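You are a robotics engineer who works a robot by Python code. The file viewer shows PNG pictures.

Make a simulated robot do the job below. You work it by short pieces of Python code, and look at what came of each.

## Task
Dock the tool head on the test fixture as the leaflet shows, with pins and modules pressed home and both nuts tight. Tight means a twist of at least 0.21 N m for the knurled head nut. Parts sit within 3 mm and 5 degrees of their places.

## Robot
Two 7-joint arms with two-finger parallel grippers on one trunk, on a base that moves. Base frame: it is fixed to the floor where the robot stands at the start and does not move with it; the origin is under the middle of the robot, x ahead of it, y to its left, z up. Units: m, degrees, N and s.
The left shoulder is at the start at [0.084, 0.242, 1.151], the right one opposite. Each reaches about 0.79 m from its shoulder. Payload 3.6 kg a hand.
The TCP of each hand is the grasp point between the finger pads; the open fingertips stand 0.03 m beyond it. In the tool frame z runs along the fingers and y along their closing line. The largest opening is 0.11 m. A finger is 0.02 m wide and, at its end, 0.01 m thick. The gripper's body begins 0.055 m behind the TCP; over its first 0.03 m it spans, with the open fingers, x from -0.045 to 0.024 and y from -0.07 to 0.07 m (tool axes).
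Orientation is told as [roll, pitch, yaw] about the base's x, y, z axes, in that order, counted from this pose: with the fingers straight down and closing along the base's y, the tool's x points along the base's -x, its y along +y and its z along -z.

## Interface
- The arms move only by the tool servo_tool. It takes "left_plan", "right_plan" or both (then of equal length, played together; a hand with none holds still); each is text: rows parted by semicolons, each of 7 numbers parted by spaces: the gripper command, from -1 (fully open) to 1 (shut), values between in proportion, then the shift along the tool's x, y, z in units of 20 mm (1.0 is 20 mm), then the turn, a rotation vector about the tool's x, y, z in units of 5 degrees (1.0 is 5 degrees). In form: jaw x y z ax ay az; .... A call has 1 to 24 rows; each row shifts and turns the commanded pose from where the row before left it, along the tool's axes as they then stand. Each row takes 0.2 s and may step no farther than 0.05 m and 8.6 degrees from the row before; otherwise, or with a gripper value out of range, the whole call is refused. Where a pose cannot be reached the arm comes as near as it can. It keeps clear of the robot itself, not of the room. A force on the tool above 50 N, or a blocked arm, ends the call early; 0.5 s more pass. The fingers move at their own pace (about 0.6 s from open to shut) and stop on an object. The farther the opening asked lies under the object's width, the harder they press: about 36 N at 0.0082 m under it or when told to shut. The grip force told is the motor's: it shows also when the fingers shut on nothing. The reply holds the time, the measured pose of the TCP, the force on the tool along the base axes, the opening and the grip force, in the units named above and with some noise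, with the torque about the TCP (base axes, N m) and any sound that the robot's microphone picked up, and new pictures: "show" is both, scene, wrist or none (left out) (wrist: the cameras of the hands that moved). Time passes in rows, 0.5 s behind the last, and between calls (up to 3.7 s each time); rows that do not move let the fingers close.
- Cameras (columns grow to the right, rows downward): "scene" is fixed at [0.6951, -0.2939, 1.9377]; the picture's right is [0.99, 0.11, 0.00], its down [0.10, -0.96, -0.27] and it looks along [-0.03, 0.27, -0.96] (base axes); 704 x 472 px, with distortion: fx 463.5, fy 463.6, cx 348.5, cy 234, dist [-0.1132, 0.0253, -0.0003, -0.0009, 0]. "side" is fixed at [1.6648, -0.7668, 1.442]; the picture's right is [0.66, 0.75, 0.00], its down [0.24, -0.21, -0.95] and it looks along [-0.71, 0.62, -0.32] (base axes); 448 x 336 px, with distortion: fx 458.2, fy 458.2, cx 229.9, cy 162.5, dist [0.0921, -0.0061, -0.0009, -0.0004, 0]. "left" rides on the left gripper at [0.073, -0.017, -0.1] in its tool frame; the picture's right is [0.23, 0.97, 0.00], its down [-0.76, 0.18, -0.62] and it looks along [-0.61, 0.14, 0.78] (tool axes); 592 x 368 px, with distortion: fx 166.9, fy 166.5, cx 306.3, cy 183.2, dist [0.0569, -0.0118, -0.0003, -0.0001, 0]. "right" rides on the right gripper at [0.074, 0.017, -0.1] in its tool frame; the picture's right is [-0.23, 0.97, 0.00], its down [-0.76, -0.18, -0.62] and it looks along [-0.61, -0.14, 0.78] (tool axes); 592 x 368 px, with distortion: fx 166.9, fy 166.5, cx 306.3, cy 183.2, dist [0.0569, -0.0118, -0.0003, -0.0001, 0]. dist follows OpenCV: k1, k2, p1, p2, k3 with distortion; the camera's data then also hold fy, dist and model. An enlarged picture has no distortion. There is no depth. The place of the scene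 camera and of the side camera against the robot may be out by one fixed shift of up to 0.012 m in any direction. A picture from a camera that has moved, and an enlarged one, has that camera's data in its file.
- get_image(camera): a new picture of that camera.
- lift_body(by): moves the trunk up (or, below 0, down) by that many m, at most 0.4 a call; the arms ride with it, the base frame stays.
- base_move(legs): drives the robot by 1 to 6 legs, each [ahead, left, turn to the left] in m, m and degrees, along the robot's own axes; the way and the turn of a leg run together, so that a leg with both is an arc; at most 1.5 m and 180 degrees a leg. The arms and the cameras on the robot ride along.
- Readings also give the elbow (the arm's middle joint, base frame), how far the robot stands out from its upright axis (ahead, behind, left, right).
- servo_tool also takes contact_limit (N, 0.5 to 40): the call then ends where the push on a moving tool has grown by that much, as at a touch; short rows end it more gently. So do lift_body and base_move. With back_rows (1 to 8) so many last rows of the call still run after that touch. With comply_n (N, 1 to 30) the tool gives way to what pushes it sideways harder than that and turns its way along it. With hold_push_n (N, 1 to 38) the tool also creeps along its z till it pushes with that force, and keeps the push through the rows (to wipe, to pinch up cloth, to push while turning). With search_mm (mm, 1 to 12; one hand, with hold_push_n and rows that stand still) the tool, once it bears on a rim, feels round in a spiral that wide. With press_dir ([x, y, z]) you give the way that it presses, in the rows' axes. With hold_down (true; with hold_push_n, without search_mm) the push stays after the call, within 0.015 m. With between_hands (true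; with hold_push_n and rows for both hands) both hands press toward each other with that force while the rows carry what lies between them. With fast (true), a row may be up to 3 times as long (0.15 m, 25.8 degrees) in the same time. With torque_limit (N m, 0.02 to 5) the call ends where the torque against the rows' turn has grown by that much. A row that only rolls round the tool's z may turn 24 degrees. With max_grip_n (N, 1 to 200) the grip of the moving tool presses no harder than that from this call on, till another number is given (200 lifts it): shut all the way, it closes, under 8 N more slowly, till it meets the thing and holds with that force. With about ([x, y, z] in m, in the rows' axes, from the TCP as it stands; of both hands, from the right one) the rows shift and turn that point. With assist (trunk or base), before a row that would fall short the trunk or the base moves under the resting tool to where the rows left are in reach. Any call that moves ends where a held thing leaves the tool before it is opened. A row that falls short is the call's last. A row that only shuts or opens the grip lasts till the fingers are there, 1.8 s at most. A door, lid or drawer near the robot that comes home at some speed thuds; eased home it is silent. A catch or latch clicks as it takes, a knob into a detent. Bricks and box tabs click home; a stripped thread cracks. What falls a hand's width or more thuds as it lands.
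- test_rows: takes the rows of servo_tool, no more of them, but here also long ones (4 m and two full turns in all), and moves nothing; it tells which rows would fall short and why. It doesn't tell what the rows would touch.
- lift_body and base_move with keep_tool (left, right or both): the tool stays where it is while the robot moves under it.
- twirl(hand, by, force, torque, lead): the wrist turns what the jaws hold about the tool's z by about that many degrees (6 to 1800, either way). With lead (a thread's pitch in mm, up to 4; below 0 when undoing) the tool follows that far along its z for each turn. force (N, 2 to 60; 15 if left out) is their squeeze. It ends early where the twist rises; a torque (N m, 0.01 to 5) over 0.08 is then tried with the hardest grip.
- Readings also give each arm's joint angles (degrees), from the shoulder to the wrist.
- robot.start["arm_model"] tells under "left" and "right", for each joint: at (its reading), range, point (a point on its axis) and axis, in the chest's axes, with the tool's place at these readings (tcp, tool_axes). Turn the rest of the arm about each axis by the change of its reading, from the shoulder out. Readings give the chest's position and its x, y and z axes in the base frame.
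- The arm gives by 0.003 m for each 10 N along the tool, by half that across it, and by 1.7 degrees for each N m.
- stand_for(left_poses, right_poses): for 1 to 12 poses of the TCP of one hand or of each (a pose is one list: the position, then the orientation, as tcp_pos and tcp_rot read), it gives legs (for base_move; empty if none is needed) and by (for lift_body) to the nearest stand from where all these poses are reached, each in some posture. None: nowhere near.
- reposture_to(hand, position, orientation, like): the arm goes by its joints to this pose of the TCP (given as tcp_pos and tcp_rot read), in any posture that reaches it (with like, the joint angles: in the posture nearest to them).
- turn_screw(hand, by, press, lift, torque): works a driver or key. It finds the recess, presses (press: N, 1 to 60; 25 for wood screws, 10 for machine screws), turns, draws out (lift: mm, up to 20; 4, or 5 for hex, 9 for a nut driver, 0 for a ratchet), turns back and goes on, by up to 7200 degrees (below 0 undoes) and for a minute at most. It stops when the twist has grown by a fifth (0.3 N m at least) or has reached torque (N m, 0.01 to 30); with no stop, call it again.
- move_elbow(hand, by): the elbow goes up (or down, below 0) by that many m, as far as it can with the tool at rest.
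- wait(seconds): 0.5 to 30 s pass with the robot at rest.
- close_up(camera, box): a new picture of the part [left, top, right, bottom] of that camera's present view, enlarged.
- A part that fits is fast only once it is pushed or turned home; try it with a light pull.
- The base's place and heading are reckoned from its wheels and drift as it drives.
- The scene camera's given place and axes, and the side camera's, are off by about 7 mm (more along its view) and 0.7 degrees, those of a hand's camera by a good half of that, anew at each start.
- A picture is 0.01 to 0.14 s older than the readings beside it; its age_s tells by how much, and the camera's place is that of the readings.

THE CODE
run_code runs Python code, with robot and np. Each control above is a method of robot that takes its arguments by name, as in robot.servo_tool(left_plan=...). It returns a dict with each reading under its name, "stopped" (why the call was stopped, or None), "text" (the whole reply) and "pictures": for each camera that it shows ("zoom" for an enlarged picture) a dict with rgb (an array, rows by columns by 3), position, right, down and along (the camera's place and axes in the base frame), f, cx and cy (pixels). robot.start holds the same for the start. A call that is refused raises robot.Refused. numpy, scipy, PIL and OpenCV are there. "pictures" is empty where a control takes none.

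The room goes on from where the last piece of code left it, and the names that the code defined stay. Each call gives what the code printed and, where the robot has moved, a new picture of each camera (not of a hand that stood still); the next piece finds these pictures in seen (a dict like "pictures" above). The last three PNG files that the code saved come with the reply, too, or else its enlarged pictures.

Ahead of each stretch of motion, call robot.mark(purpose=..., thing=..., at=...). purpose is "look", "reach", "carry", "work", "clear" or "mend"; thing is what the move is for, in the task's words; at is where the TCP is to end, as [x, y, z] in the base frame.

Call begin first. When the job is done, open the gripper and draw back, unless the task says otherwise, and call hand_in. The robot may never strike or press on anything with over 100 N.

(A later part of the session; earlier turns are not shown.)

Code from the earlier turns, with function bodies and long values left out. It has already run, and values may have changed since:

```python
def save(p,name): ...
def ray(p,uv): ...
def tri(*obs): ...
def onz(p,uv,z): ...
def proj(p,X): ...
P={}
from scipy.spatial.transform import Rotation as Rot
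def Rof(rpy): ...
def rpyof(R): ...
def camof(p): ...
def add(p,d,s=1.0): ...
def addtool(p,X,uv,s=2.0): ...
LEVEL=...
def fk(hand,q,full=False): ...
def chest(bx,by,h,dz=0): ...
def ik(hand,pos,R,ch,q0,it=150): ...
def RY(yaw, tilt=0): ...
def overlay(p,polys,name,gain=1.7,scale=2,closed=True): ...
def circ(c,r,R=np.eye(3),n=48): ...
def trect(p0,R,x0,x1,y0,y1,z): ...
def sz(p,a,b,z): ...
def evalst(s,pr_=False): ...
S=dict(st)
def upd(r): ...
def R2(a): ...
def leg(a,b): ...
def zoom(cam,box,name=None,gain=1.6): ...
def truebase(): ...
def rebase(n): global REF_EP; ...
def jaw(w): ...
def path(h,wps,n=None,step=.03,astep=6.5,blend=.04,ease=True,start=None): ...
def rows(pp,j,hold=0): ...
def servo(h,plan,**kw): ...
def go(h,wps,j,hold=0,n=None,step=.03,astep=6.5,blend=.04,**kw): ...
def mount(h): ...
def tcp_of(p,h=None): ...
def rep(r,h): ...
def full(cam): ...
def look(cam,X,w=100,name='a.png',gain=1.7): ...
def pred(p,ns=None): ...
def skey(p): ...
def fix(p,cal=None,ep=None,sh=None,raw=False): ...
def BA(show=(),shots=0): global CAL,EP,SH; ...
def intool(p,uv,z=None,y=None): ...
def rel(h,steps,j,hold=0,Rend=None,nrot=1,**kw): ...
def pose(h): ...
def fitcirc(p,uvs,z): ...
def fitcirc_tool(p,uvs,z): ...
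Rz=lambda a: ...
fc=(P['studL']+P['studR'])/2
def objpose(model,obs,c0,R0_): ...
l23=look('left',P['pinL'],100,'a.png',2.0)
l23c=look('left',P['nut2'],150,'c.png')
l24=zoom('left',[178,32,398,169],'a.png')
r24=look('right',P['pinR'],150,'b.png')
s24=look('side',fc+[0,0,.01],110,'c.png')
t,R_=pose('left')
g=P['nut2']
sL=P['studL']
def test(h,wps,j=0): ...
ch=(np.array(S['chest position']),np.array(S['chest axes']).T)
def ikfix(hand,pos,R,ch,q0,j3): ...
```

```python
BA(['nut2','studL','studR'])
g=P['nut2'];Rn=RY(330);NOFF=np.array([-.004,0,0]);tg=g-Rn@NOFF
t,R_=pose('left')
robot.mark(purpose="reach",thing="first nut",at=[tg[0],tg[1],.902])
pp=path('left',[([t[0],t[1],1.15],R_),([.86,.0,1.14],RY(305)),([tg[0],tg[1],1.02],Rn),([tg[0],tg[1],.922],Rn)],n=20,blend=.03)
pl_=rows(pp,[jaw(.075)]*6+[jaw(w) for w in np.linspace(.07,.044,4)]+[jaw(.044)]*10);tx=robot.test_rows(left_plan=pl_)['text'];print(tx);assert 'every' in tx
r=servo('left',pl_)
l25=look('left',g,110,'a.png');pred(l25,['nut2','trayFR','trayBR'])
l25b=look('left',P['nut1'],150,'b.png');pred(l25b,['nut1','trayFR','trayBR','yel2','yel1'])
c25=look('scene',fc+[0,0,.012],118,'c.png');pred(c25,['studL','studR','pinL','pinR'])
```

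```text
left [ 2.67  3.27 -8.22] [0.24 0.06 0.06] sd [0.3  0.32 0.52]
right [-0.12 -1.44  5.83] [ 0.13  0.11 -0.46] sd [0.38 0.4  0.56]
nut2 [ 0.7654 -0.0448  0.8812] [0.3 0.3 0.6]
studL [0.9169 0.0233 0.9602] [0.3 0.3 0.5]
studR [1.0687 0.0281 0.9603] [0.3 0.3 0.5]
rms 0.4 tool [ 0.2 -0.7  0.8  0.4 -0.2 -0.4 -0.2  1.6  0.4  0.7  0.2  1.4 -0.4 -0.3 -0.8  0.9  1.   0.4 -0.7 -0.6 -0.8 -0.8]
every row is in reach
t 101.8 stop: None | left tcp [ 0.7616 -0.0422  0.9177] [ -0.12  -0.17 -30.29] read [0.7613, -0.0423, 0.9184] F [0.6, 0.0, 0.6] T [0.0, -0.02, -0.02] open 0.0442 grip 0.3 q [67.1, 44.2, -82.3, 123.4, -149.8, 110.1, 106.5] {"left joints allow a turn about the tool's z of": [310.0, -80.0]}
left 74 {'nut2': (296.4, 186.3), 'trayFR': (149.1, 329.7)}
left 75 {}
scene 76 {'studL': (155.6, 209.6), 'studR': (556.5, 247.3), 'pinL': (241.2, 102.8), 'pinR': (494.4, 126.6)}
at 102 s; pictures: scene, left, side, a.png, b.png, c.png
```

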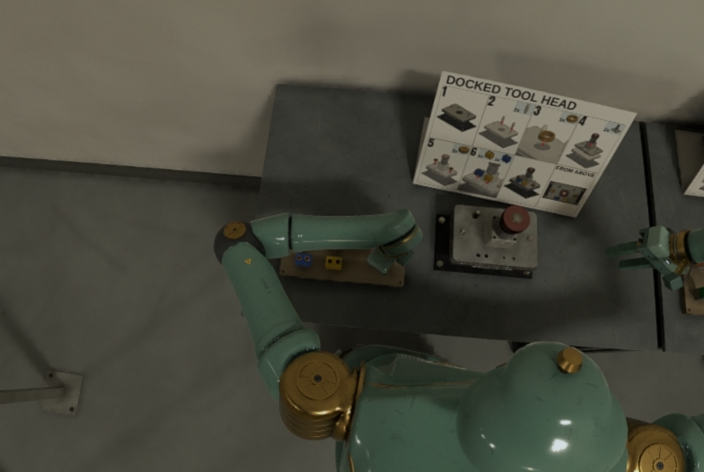

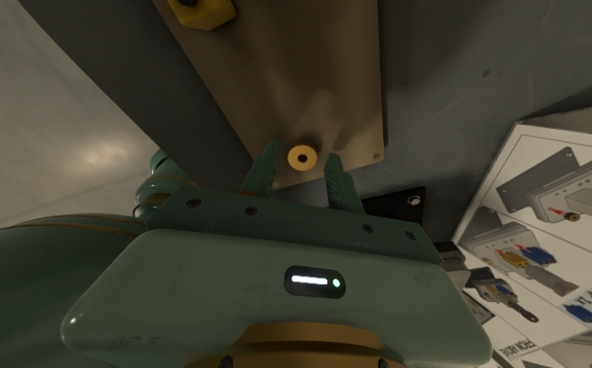

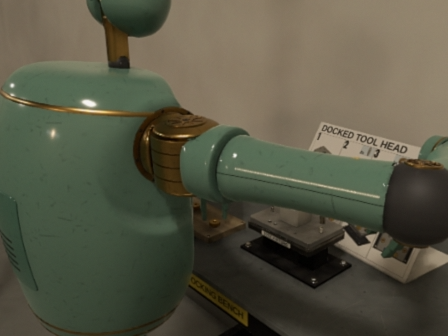

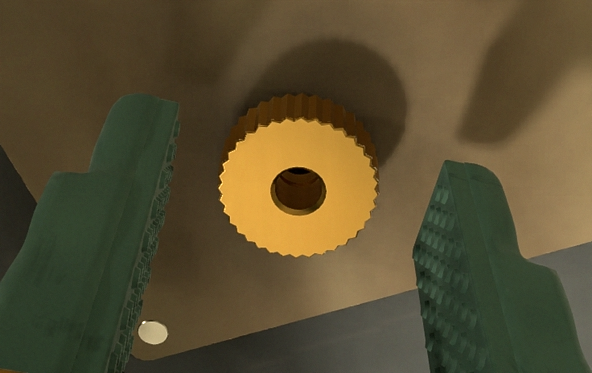

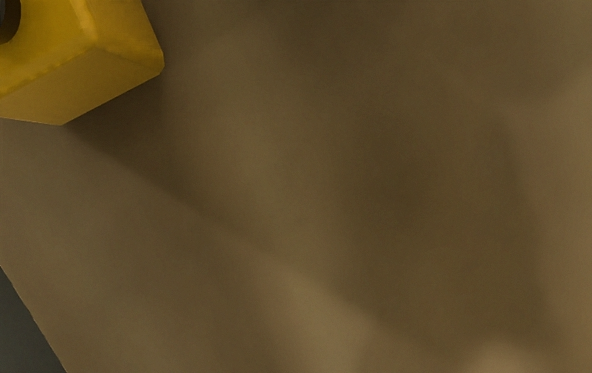

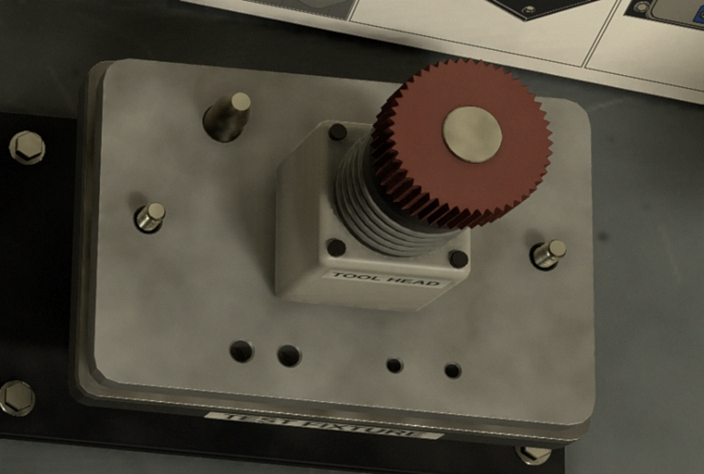

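```python
add(l25,{'nut2':(298.5,190.5),'trayFR':(153,332)})
add(c25,{'studL':(156,210),'studR':(557,247),'pinL':(241,102),'dB1':(242,351),'dB2':(289,355),'dY2':(395,365),'dY1':(453,370),'dtop':(473,134)})
add(s24,{'dB1':(121.5,163.5),'dB2':(144,174),'dY2':(195.5,197.5),'dY1':(225,211)})
LEVEL.append(['dB1','dB2','dY1','dY2'])
BA(['nut2','dB1','dB2','dY1','dY2'],1)
g=P['nut2'];tg=g-Rn@NOFF
r=go('left',[([tg[0],tg[1],.902],Rn)],jaw(.044),n=3)
r=servo('left','1 0 0 0 0 0 0',max_grip_n=30)
l26=look('left',g,110,'a.png');pred(l26,['nut2','trayFR','trayBR'])
s26=look('side',g,75,'b.png')
```

```text
left [ 2.63  3.21 -8.39] [0.22 0.06 0.05] sd [0.28 0.31 0.49]
right [-0.15 -1.43  5.78] [ 0.13  0.12 -0.45] sd [0.38 0.4  0.56]
 shot left [ 0.6893 -0.0196  1.0175] [-0.56 -0.16  0.04] [-0.02  0.02 -0.03]
nut2 [ 0.7655 -0.0448  0.8814] [0.3 0.3 0.6]
dB1 [ 0.9559 -0.0241  0.9474] [0.4 0.5 0.6]
dB2 [ 0.9737 -0.0234  0.9474] [0.5 0.5 0.6]
dY1 [ 1.0357 -0.0212  0.9474] [0.5 0.5 0.6]
dY2 [ 1.0138 -0.0221  0.9474] [0.5 0.5 0.6]
rms 0.39 tool [ 0.2 -0.7  0.8  0.4 -0.2 -0.4 -0.2  1.6  0.6  0.8  0.4  1.4 -0.4 -0.3 -0.8  0.9  1.1  0.5 -0.7 -0.5 -0.8 -0.8]
t 102.6 stop: None | left tcp [ 0.7618 -0.0422  0.9012] [  0.06  -0.2  -30.31] read [0.7618, -0.0408, 0.9011] F [0.1, 0.5, -0.1] T [0.0, 0.03, 0.01] open 0.0442 grip 0.0 q [65.2, 43.6, -83.0, 121.7, -151.1, 108.1, 106.6] {"left joints allow a turn about the tool's z of": [320.0, -70.0]}
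t 103.6 stop: None | left tcp [ 0.7642 -0.0426  0.9011] [ -0.05  -0.16 -29.85] read [0.7622, -0.0413, 0.9007] F [0.3, 1.5, 0.1] T [0.05, 0.02, 0.0] open 0.0283 grip 27.9 q [65.1, 43.4, -83.0, 121.6, -151.2, 108.2, 107.0] {'left_mean force': [-0.12, -0.3, 0.04], 'right_mean force': [-0.11, 0.09, -0.01], "left joints allow a turn about the tool's z of": [320.0, -70.0]}
left 77 {'nut2': (297.0, 186.2), 'trayFR': (138.3, 331.3)}
at 104 s; pictures: scene, left, side, a.png, b.png
```

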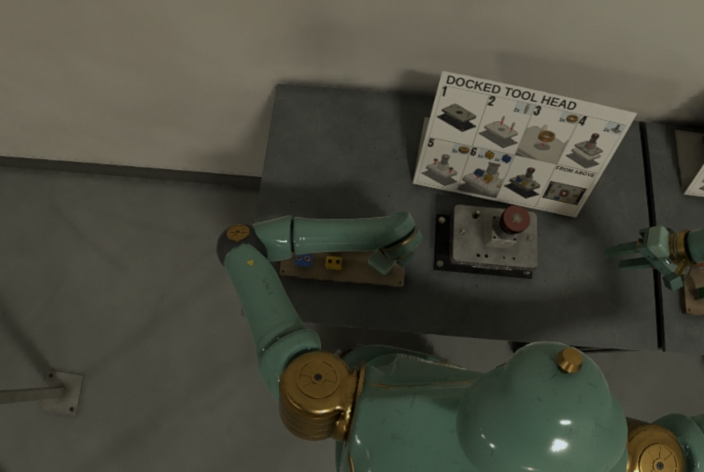

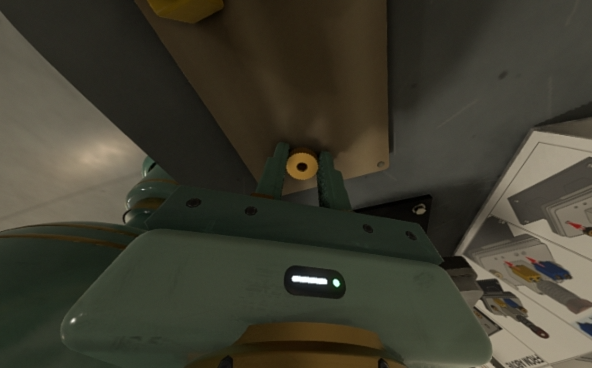

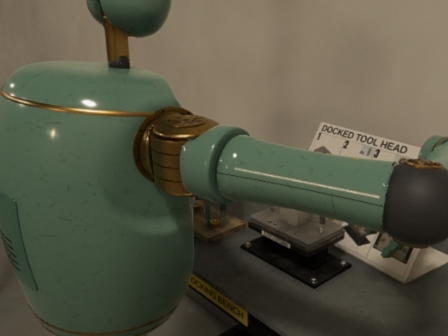

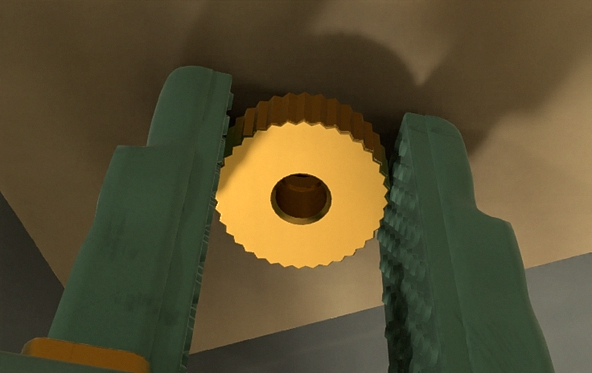

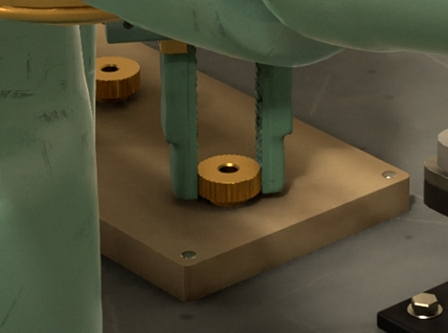

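```python
noff=intool(l26,(301,199),z=.0197);print(noff)
t,R_=pose('left');Rs=RY(386);sL=P['studL'];tg=sL-Rs@[noff[0],noff[1],0]
robot.mark(purpose="carry",thing="first nut",at=[tg[0],tg[1],.994])
pp=path('left',[([t[0],t[1],.95],RY(333)),([.82,-.01,1.025],RY(358)),([tg[0]-.02,tg[1]-.003,1.018],RY(383)),([tg[0]-.004,tg[1],1.006],Rs)],n=17,blend=.03,step=.02)
pl_=rows(pp,1);tx=robot.test_rows(left_plan=pl_)['text'];print(tx);assert 'every' in tx
r=servo('left',pl_)
l27=look('left',sL+[0,0,.02],130,'a.png');pred(l27,['studL','pinL','dB1','dB2'])
l27b=look('left',P['dB1'],130,'b.png');pred(l27b,['studL','pinL','dB1','dB2'])
s27=look('side',sL+[0,0,.01],75,'c.png');pred(s27,['studL','pinL','dB1','dB2'])
```

```text
[-0.0046 -0.      0.0197]
every row is in reach
t 107.5 stop: None | left tcp [0.9063 0.0208 1.0061] [ 0.26 -0.29 25.93] read [0.9058, 0.0224, 1.006] F [0.1, -0.5, -0.4] T [0.0, -0.01, 0.0] open 0.0283 grip 28.4 q [78.6, 15.2, -76.0, 98.3, -150.6, 126.2, 155.4] {"left joints allow a turn about the tool's z of": [350.0, -20.0]}
left 79 {'studL': (298.8, 136.2), 'pinL': (365.9, 323.9), 'dB1': (47.1, 110.6), 'dB2': (18.2, 161.5)}
left 80 {'studL': (546.7, 213.8), 'dB1': (292.7, 188.0), 'dB2': (263.5, 239.3)}
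side 81 {'studL': (224.5, 189.6), 'pinL': (341.5, 156.5), 'dB1': (207.1, 280.5), 'dB2': (239.7, 295.4)}
at 107 s; pictures: scene, left, side, a.png, b.png, c.png
```

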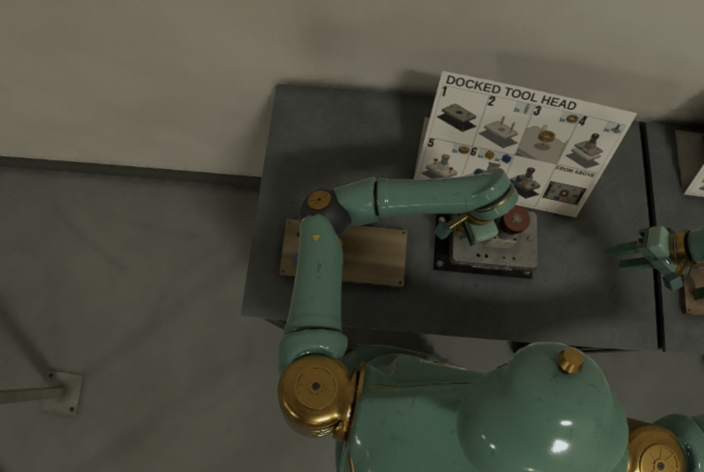

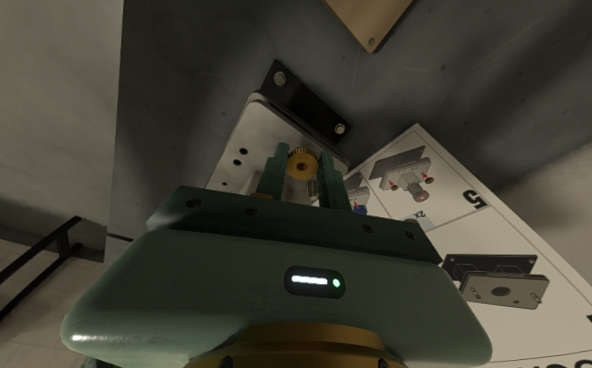

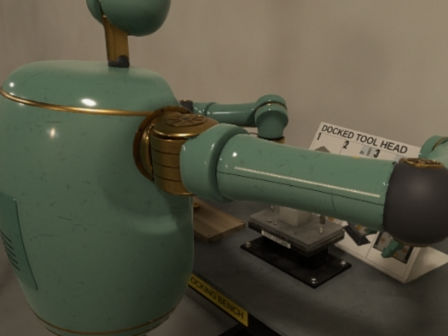

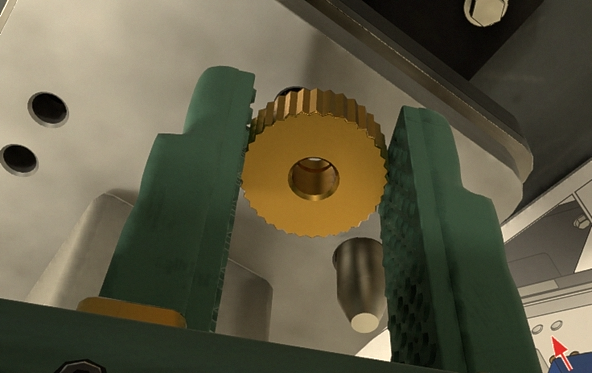

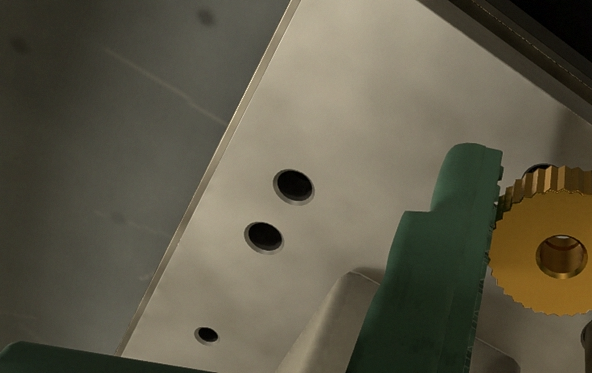

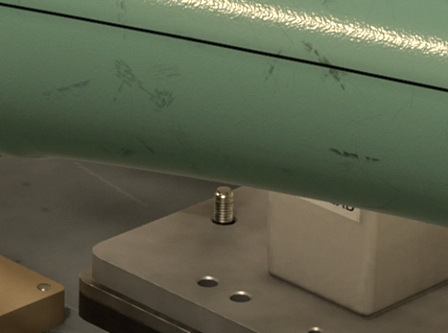

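```python
add(l27,{'pinL':(365,322.5)});add(l27b,{'dB1':(293.5,187),'dB2':(264.5,238.5),'dY2':(207,335.5)})
BA(['studL','dB1','dB2','dY2'],1)
noff=intool(l27,(314,178.5),z=.0197);t,R_=pose('left');nb=t+R_@(noff+[0,0,.0148]);print(noff,t,nb,(P['studL']-nb)*1000)
c27=look('scene',fc+[-.04,0,.13],118,'a.png');r27=look('right',fc+[-.04,0,.13],160,'b.png')
print(robot.test_rows(left_plan='1 0 0 0 0 0 4.6; 1 0 0 0.004 0 0 4.6')['text'])
```

```text
left [ 2.66  3.21 -8.45] [0.21 0.05 0.04] sd [0.27 0.31 0.49]
right [-0.17 -1.44  5.81] [ 0.12  0.12 -0.45] sd [0.37 0.4  0.55]
 shot left [ 0.8474 -0.0274  1.1056] [-0.11  0.04  0.45] [-0.   -0.03  0.01]
studL [0.917  0.0233 0.9603] [0.3 0.3 0.5]
dB1 [ 0.9559 -0.0241  0.9472] [0.4 0.4 0.6]
dB2 [ 0.9738 -0.0233  0.9472] [0.4 0.4 0.6]
dY2 [ 1.0137 -0.022   0.9471] [0.4 0.4 0.6]
rms 0.39 tool [ 0.2 -0.7  0.8  0.4 -0.1 -0.4 -0.2  1.6  0.6  0.8  0.4  1.4 -0.5 -0.3 -0.8  0.9  1.1  0.5 -0.7 -0.5 -0.8 -0.8]
[-0.0045  0.      0.0197] [0.9062 0.0208 1.0065] [0.9103 0.0231 0.9721] [  6.7333   0.2119 -11.7351]
every row is in reach
at 107 s; pictures: scene, side, a.png, b.png
```

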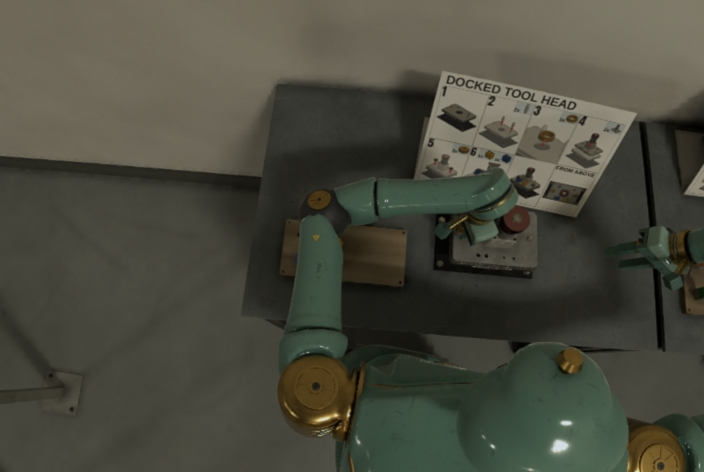

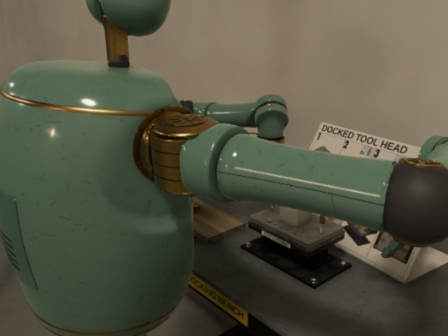

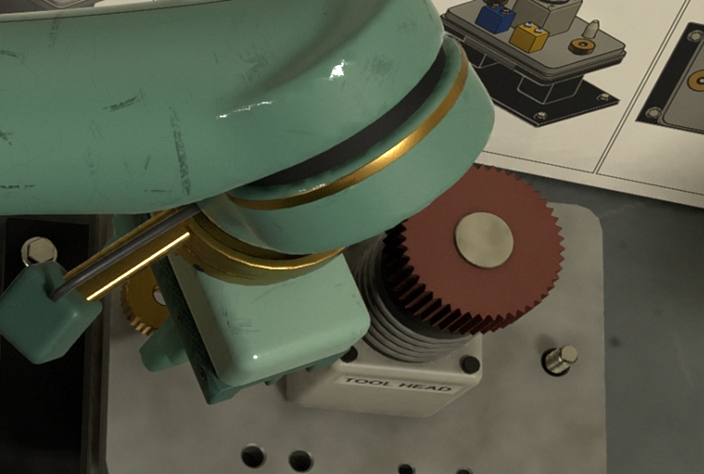

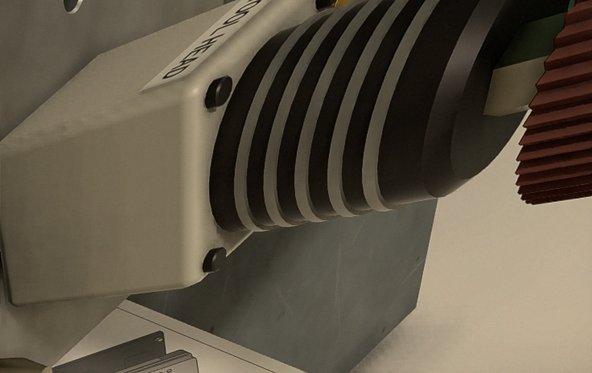

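```python
r=rel('left',[[2.5,.2,-3],[2.5,.2,-3],[1.2,0,-2.5]],1,Rend=Rs,nrot=2,contact_limit=6)
l28=look('left',sL+[0,0,.02],130,'a.png');pred(l28,['studL','pinL','dB1','dB2'])
l28b=look('left',P['dB1'],130,'b.png');pred(l28b,['studL','pinL','dB1','dB2','dY2'])
s28=look('side',sL+[0,0,.01],75,'c.png')
```

```text
t 108.4 stop: None | left tcp [0.9135 0.0209 0.9978] [-0.01  0.5  26.  ] read [0.9134, 0.0235, 0.9971] F [0.0, 0.5, -0.9] T [-0.01, 0.0, -0.01] open 0.0283 grip 28.5 q [78.0, 13.7, -76.7, 96.2, -150.9, 125.6, 155.3] {"left joints allow a turn about the tool's z of": [350.0, -20.0]}
left 84 {'studL': (295.2, 134.7), 'pinL': (363.4, 333.9), 'dB1': (29.5, 108.1)}
left 85 {'studL': (557.0, 212.3), 'dB1': (288.7, 185.5), 'dB2': (257.6, 240.1), 'dY2': (196.0, 343.6)}
at 108 s; pictures: scene, left, side, a.png, b.png, c.png
```

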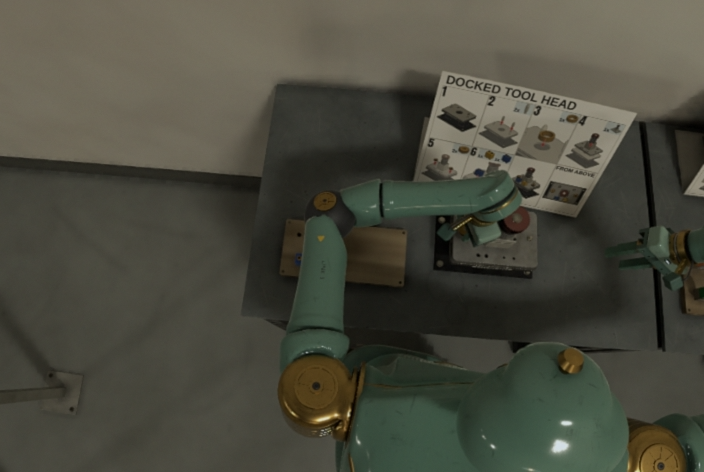

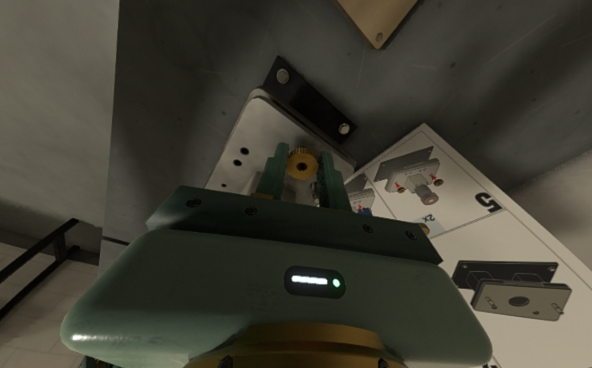

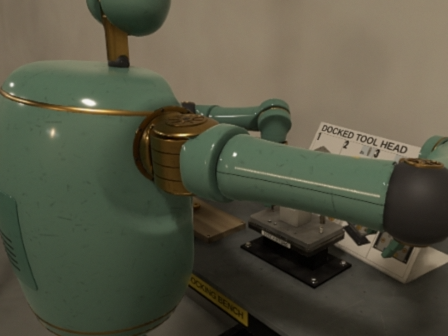

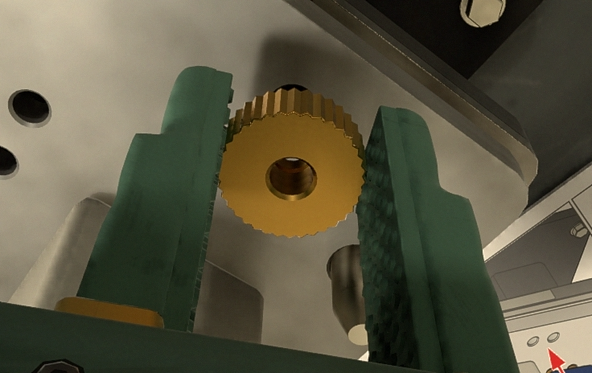

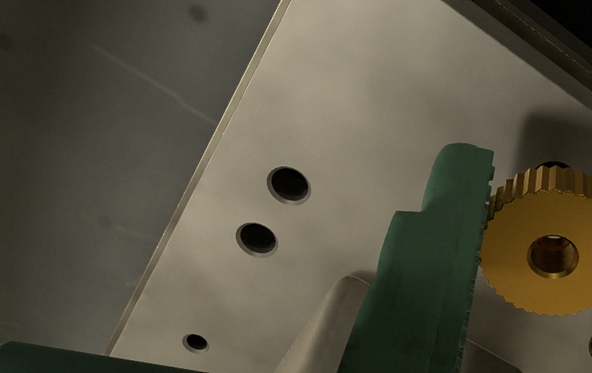

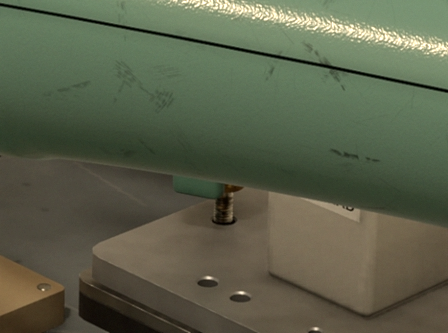

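```python
add(l28,{'pinL':(362.5,333)},2);add(l28b,{'dB1':(288.5,186),'dB2':(257,240),'dY2':(195.5,343)})
BA([],1)
t,R_=pose('left');nb=t+R_@(noff+[0,0,.0148]);d=(P['studL']-nb)*1000;print(d)
assert np.hypot(*d[:2])<.8
r=rel('left',[[0,0,-1]]*9,1,contact_limit=4)
l29=look('left',sL+[0,0,.02],130,'a.png');pred(l29,['studL','pinL','dB1','dB2'])
s29=look('side',sL+[0,0,.01],75,'c.png')
```

```text
left [ 2.67  3.21 -8.47] [0.21 0.05 0.04] sd [0.27 0.31 0.48]
right [-0.18 -1.44  5.81] [ 0.12  0.12 -0.45] sd [0.37 0.4  0.55]
 shot left [ 0.8557 -0.0263  1.0984] [-0.12  0.05  0.13] [ 0.01 -0.    0.01]
rms 0.39 tool [ 0.2 -0.7  0.8  0.4 -0.1 -0.4 -0.2  1.6  0.6  0.8  0.4  1.4 -0.5 -0.3 -0.9  0.9  1.1  0.5 -0.8 -0.5 -0.8 -0.8]
[-0.0369  0.3877 -3.0354]
t 110.7 stop: None | left tcp [0.9141 0.0214 0.989 ] [-0.11  0.53 25.97] read [0.9127, 0.0225, 0.9876] F [1.2, -1.2, -0.1] T [-0.07, 0.01, 0.03] open 0.0283 grip 27.9 q [77.0, 13.6, -77.0, 95.8, -151.3, 124.7, 155.4] {"left joints allow a turn about the tool's z of": [350.0, -20.0]}
left 87 {'studL': (294.9, 131.5), 'pinL': (366.0, 337.1), 'dB1': (18.0, 103.0)}
at 111 s; pictures: scene, left, side, a.png, c.png
```

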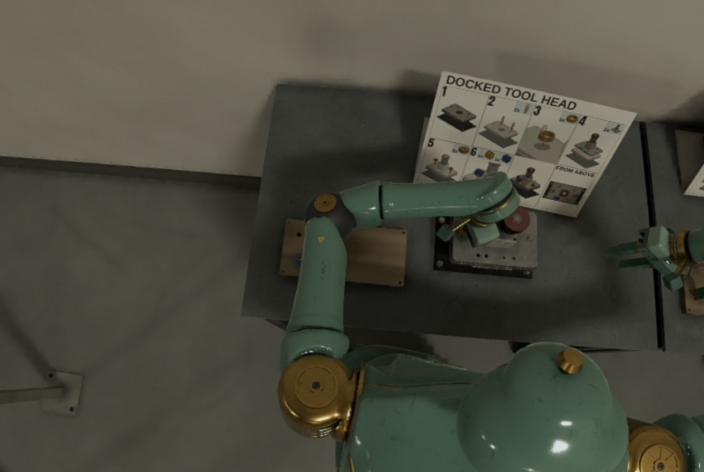

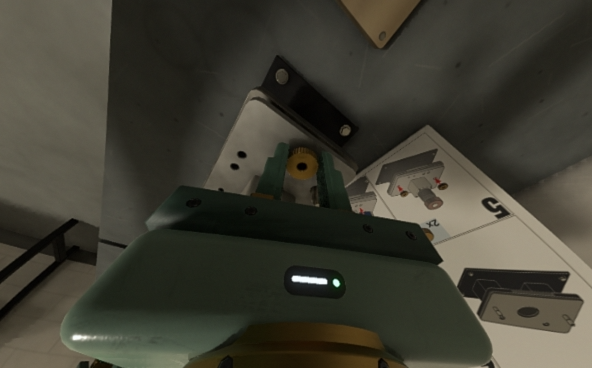

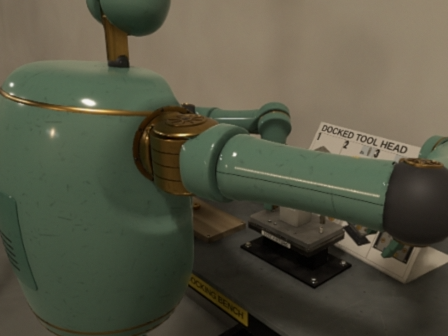

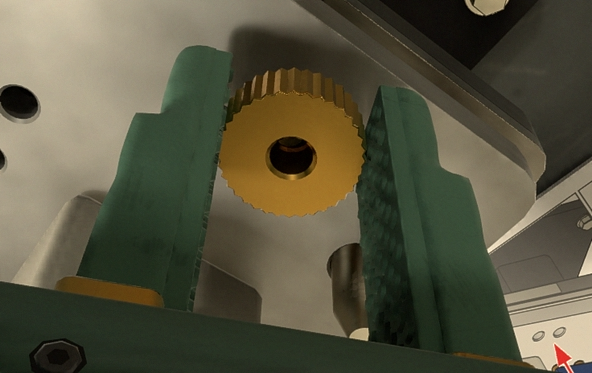

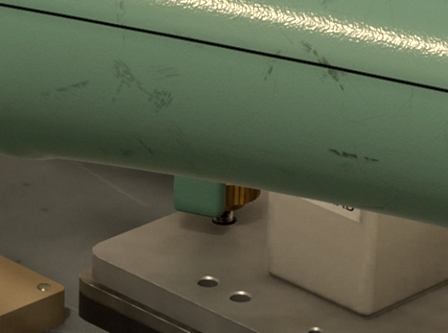

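```python
r=rel('left',[[0,0,-.8]]*7,1,contact_limit=4)
l29=look('left',sL+[0,0,.02],130,'a.png');pred(l29,['studL','pinL','dB1','dB2'])
s29=look('side',sL+[0,0,.01],75,'c.png')
```

```text
t 112.5 stop: stopped in row 6 (left hand): the force on the tool changed by as much as was asked; the commanded pose now lies on the row's line, as far along as the tool got | left tcp [0.9145 0.0214 0.9861] [-0.22  0.53 26.  ] read [0.9124, 0.0223, 0.9863] F [-0.4, -1.7, -2.0] T [-0.1, -0.04, 0.03] open 0.0283 grip 28.1 q [76.7, 13.7, -77.0, 95.8, -151.3, 124.4, 155.5] {"left joints allow a turn about the tool's z of": [350.0, -20.0], 'stopped in row 6 (left hand)': "the force on the tool changed by as much as was asked; the commanded pose now lies on the row's line, as far along as the tool got"}
left 89 {'studL': (296.2, 131.2), 'pinL': (367.9, 339.2), 'dB1': (15.3, 101.5)}
at 112 s; pictures: scene, side, a.png, c.png
```

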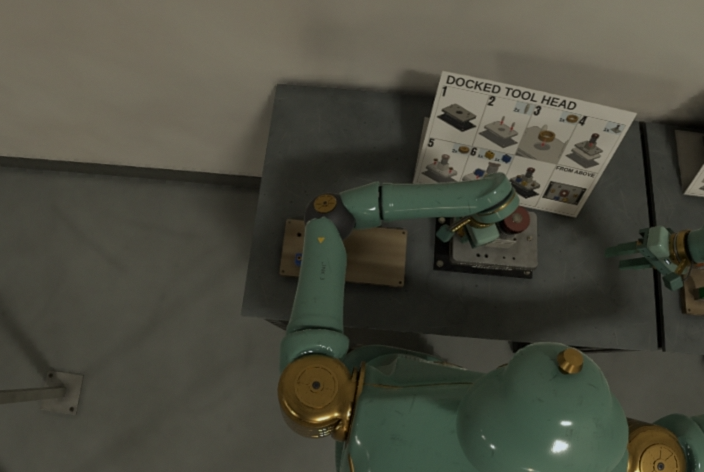

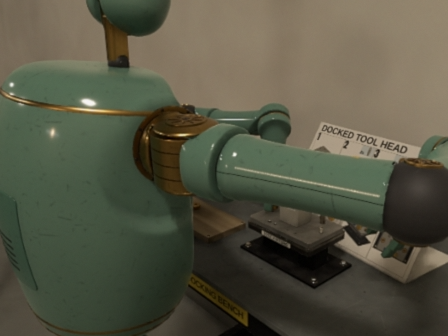

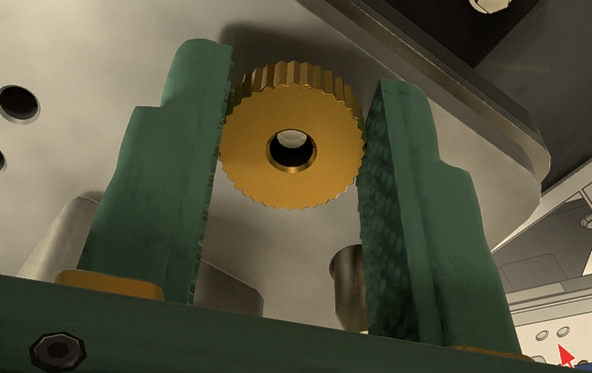

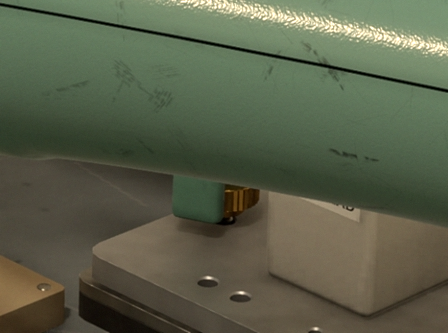

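```python
robot.mark(purpose="work",thing="first nut",at=[.913,.023,.982])
t,R_=pose('left');w=np.degrees(Rot.from_matrix(R_.T@RY(26)).as_rotvec())/5*.8
AB=[-.0045,0,.025]
pl_='1 0 0 0 %.4f %.4f 0.8; '%(w[0],w[1])+'; '.join(['1 0 0 0 0 0 1.6']*8)
r=servo('left',pl_,about=AB,hold_push_n=3,torque_limit=.15)
l30=look('left',sL+[0,0,.01],130,'a.png');pred(l30,['studL','pinL','dB1','dB2'])
s30=look('side',sL+[0,0,.01],75,'c.png');c30=look('scene',fc+[-.04,0,.13],118,'b.png')
```

```text
t 114.9 stop: None | left tcp [0.9142 0.0247 0.9855] [  0.09  -0.06 -42.22] read [0.9141, 0.0267, 0.9861] F [-0.5, -2.0, 1.9] T [-0.14, -0.01, -0.03] open 0.0282 grip 27.8 q [85.2, 14.9, -87.3, 95.2, -136.3, 110.5, 96.5] {"left joints allow a turn about the tool's z of": [280.0, -90.0]}
left 91 {'studL': (296.8, 158.5), 'pinL': (556.9, 204.2), 'dB1': (214.5, 319.3), 'dB2': (252.8, 359.8)}
at 115 s; pictures: scene, left, side, a.png, c.png, b.png
```

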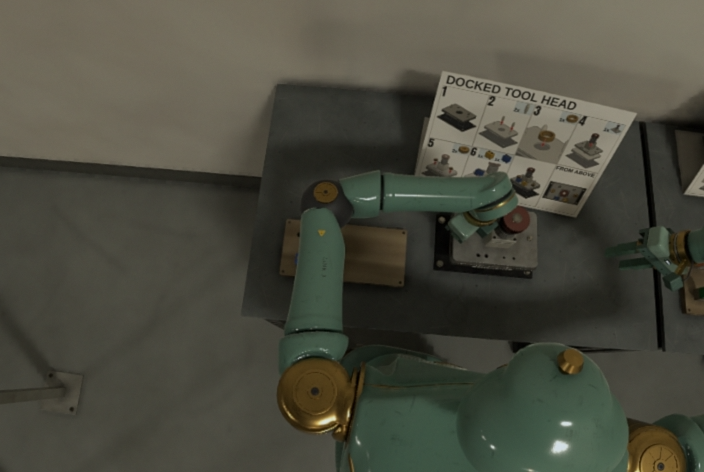

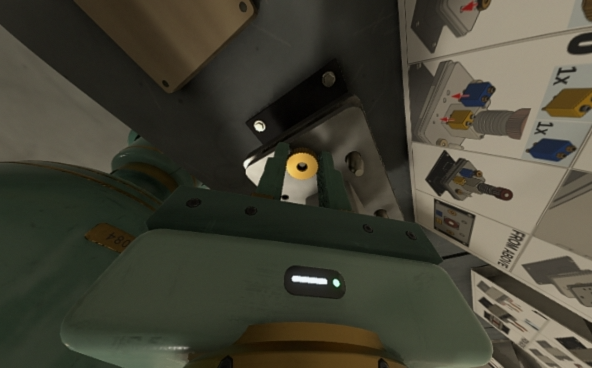

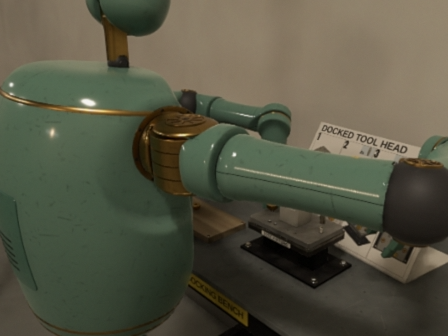

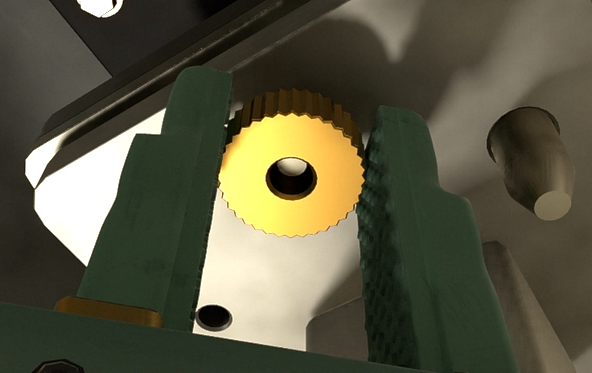

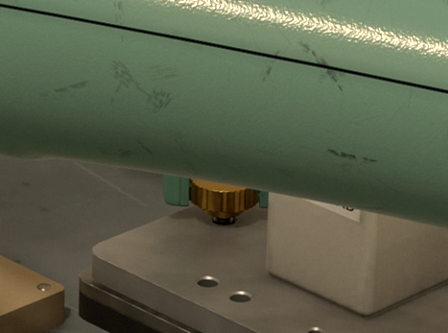

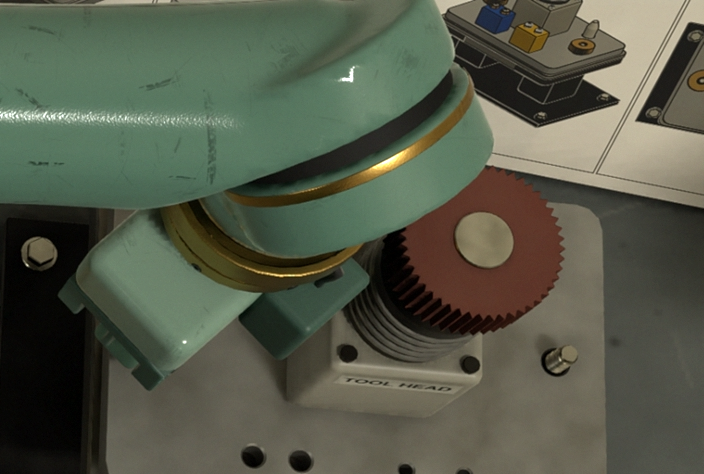

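```python
def stroke(stud,y_hi,y_lo,tl=.12,nf=4,push=None,dz=.24,grip=None,quiet=True):
    t,R_=pose('left');y=rpyof(R_)[2];back=(y_hi-y+180)%360-180;o=jaw(.037)
    e=R_.T@np.r_[(stud-(t+R_@AB))[:2],0];e=e*.6 if np.linalg.norm(e)>.0012 else e*0
    nb=int(np.ceil(abs(back)/23.5))
    pl=['%.3f 0 0 0 0 0 0'%o]+['%.3f 0 0 0 0 0 %.4f'%(o,-back/5/nb)]*nb+['%.3f %.4f %.4f %.4f 0 0 0'%(o,e[0]/.02,e[1]/.02,0 if push else dz/20),'1 0 0 0 0 0 0']
    kw={} if grip is None else dict(max_grip_n=grip)
    a=upd(robot.servo_tool(left_plan='; '.join(pl),about=AB,**kw))
    if a['stopped'] or np.linalg.norm(a['left_contact_force'])>14: rep(a,'left');return a,False
    kw=dict(hold_push_n=push) if push else {}
    b=upd(robot.servo_tool(left_plan='; '.join(['1 0 0 0 0 0 %.4f'%((y_hi-y_lo)/5/nf)]*nf),about=AB,torque_limit=tl,**kw))
    t,R_=pose('left')
    print(b['time'],'grip F',a['left_contact_force'],a['left_opening'],'| end',((t+R_@AB-stud)*1000).round(1),'z %.4f'%t[2],rpyof(R_).round(1),'F',b['left_contact_force'],'T',b['left_torque'],b['stopped'],a.get('heard'),b.get('heard'))
    return b,not b['stopped'] and np.linalg.norm(b['left_contact_force'])<14
for i in range(3):
    b,ok=stroke(P['studL'],25,-43,push=2.5 if i<1 else None)
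    if not ok: break
l31=look('left',sL+[0,0,.01],130,'a.png');pred(l31,['studL','pinL','dB1','dB2'])
s31=look('side',sL+[0,0,.01],75,'c.png')
```

```text
118.3 grip F [-0.5, -5.4, 1.2] 0.0285 | end [ 0.4 -0.8 -2. ] z 0.9833 [  0.1  -0.  -42.9] F [-0.7, -3.3, 2.3] T [0.03, -0.04, 0.02] None None None
122.5 grip F [3.0, -0.8, 0.6] 0.0282 | end [ 1.4 -0.7 -4.9] z 0.9804 [ -0.1  -0.2 -42.6] F [1.9, -2.5, 0.5] T [-0.15, -0.08, 0.02] None None None
125.8 grip F [2.4, -1.0, -0.6] 0.0281 | end [ 0.1 -0.8 -2.3] z 0.9830 [  0.2  -0.3 -43.6] F [2.1, 2.9, 1.4] T [-0.03, 0.03, 0.07] None None None
left 94 {'studL': (294.7, 159.1), 'pinL': (558.8, 200.6), 'dB1': (217.8, 319.4), 'dB2': (257.5, 358.9)}
at 126 s; pictures: scene, left, side, a.png, c.png
```

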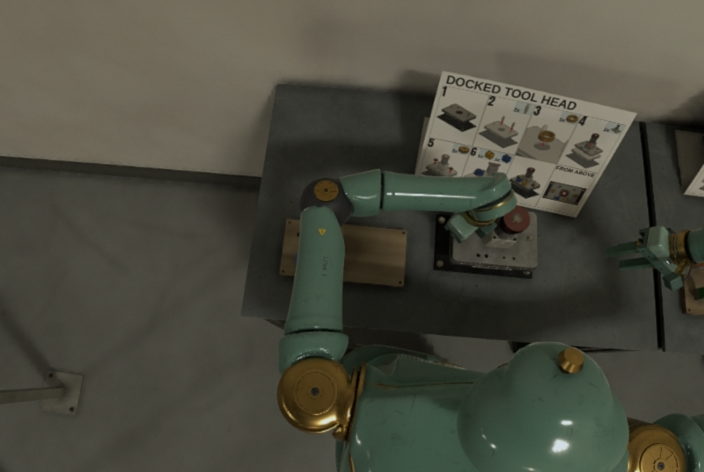

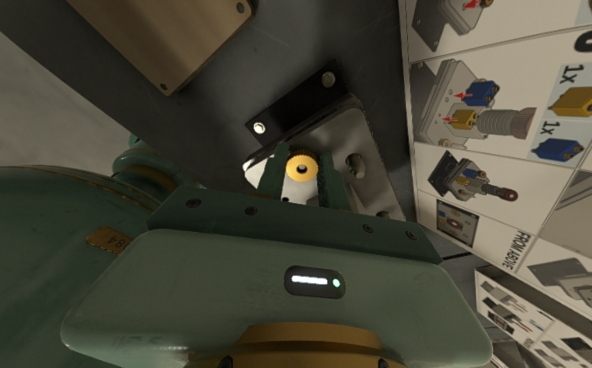

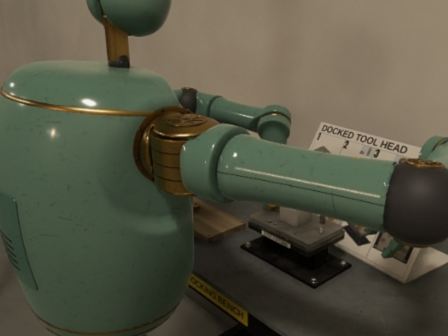

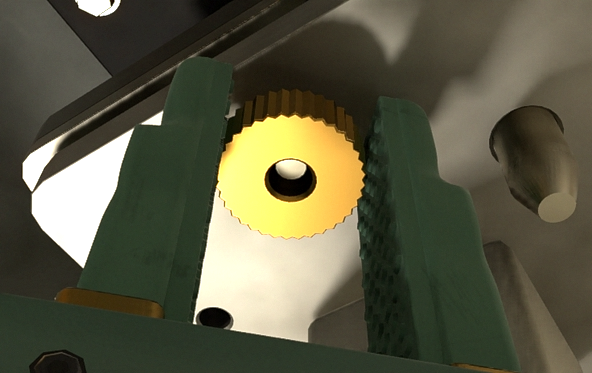

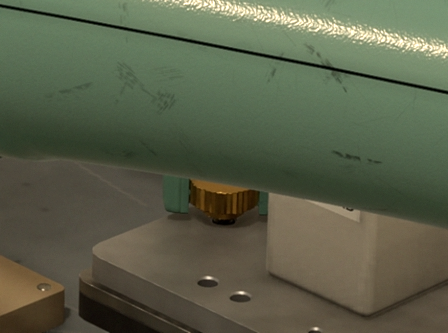

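```python
for i in range(9):
    b,ok=stroke(P['studL'],25,-43,dz=0,tl=.14)
    if not ok: break
l32=look('left',sL+[0,0,.01],130,'a.png');pred(l32,['studL','pinL','dB1','dB2'])
s32=look('side',sL+[0,0,.01],75,'c.png')
```

```text
129.9 grip F [3.1, -3.9, 0.5] 0.0283 | end [-0.6 -1.4 -4.9] z 0.9804 [ -0.    0.  -42.6] F [2.2, -1.3, 0.1] T [-0.14, 0.03, 0.02] None None None
133.0 grip F [3.7, -5.7, 0.2] 0.0282 | end [-1.2 -0.  -5.6] z 0.9797 [  0.1  -0.1 -42.8] F [2.2, -0.4, -0.2] T [-0.04, -0.02, 0.06] None None None
136.6 grip F [2.3, -2.0, 0.1] 0.0284 | end [-0.2 -0.7 -3.4] z 0.9819 [  0.1  -0.3 -43.3] F [2.7, -1.5, 0.7] T [-0.07, -0.05, 0.08] None None None
140.3 grip F [1.7, -1.4, 0.2] 0.028 | end [-0.7  0.8 -3.9] z 0.9814 [  0.2  -0.3 -43.2] F [2.8, -0.8, -0.4] T [0.01, -0.04, 0.08] None None None
143.5 grip F [1.3, -2.3, 0.5] 0.0288 | end [-0.2 -0.3 -3.8] z 0.9815 [ -0.   -0.2 -42.9] F [2.1, -1.5, 0.0] T [-0.13, 0.02, 0.04] None None None
147.1 grip F [2.7, -2.6, 0.4] 0.0285 | end [-0.8 -1.  -4.1] z 0.9812 [  0.2  -0.1 -42.6] F [4.2, 0.0, 0.1] T [-0.16, 0.0, 0.02] None None None
150.8 grip F [3.7, -4.8, -0.1] 0.0285 | end [-1.3  1.3 -5.6] z 0.9798 [ -0.   -0.1 -43.4] F [-1.1, -0.9, 0.7] T [-0.04, 0.03, -0.02] None None None
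154.1 grip F [3.6, -4.3, -0.3] 0.0284 | end [ 0.9 -0.9 -4.3] z 0.9810 [  0.   -0.2 -42.9] F [4.3, -4.7, 0.0] T [-0.17, -0.07, 0.02] None None None
158.8 grip F [2.6, -5.1, 0.5] 0.0285 | end [-0.5  0.3 -4.6] z 0.9807 [ -0.   -0.2 -42.9] F [3.1, -3.5, 0.3] T [-0.15, 0.03, 0.04] None None None
left 96 {'studL': (295.8, 156.0), 'pinL': (561.1, 201.6), 'dB1': (216.4, 314.5), 'dB2': (255.9, 354.3)}
at 159 s; pictures: scene, side, a.png, c.png
```

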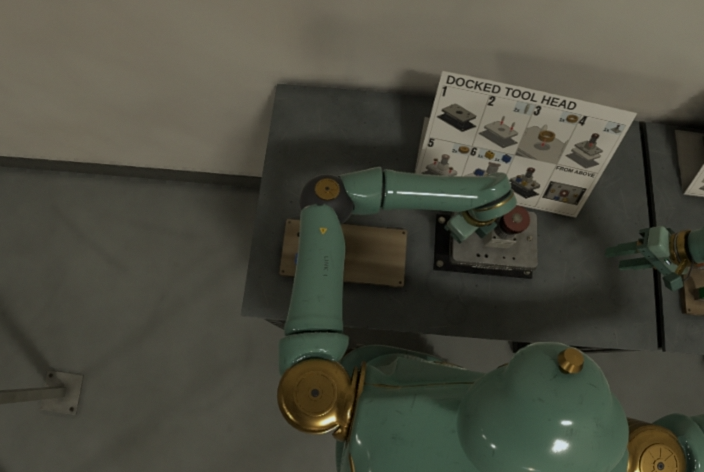

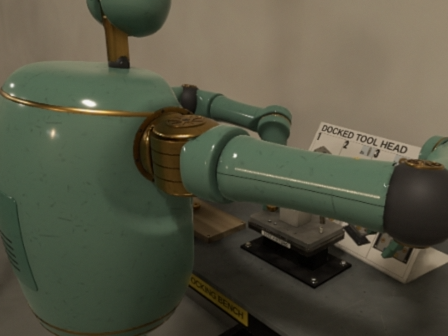

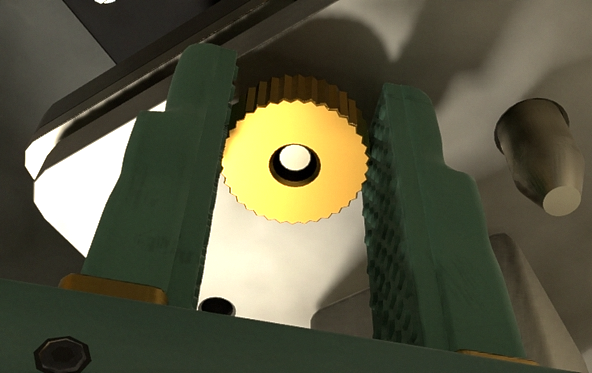

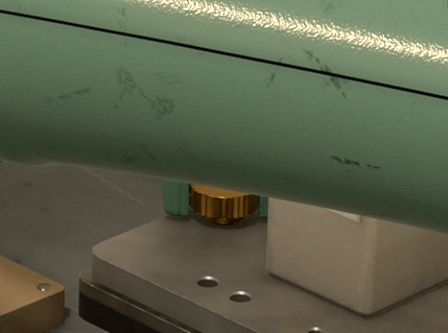

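```python
for i in range(8):
    b,ok=stroke(P['studL'],25,-43,dz=0,tl=.15,nf=4 if i<2 else 7,grip=18)
    if not ok: break
l32=look('left',sL+[0,0,.01],130,'a.png');pred(l32,['studL','pinL','dB1','dB2'])
s32=look('side',sL+[0,0,.01],75,'c.png')
```

```text
163.2 grip F [1.9, -4.5, 0.1] 0.0286 | end [-0.5  1.  -3.7] z 0.9816 [ -0.1  -0.4 -43. ] F [1.6, -4.1, 0.4] T [-0.2, -0.05, 0.02] None None None
167.6 grip F [0.7, -2.4, 0.6] 0.0285 | end [ 0.4 -1.3 -3.1] z 0.9822 [  0.   -0.2 -43.1] F [2.3, -3.1, 0.6] T [-0.01, -0.03, 0.05] None None None
171.6 grip F [2.4, -5.0, -0.9] 0.0283 | end [-0.5 -0.7 -3.8] z 0.9815 [  0.   -0.3 -43. ] F [5.6, -0.6, 0.6] T [-0.11, -0.14, 0.01] None None None
176.5 grip F [2.9, -4.3, 0.1] 0.0287 | end [-0.7 -0.5 -4.4] z 0.9809 [ -0.1  -0.3 -43. ] F [2.3, -4.5, 0.3] T [-0.03, -0.02, -0.03] None None None
181.1 grip F [1.9, -4.8, 0.2] 0.0283 | end [ 0.  -0.5 -4.2] z 0.9812 [  0.    0.2 -43. ] F [2.2, -1.2, -0.3] T [-0.03, -0.06, 0.05] None None None
185.2 grip F [2.8, -6.6, -0.2] 0.0287 | end [-0.6  0.6 -3.8] z 0.9815 [  0.   -0.2 -42.9] F [4.1, -2.2, -0.9] T [-0.02, -0.03, 0.02] None None None
189.9 grip F [2.9, -6.7, 0.1] 0.0285 | end [-0.7  0.1 -3.3] z 0.9820 [  0.1  -0.2 -42.8] F [5.6, -3.4, 0.9] T [-0.2, -0.02, 0.07] None None None
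194.8 grip F [3.3, -5.3, -0.1] 0.0288 | end [-0.5 -0.6 -3.5] z 0.9817 [ -0.1  -0.5 -43. ] F [4.9, -3.1, 0.7] T [-0.15, -0.08, 0.02] None None None
left 98 {'studL': (295.2, 156.4), 'pinL': (559.7, 201.5), 'dB1': (216.1, 314.4), 'dB2': (255.4, 354.0)}
at 195 s; pictures: scene, side, a.png, c.png
```

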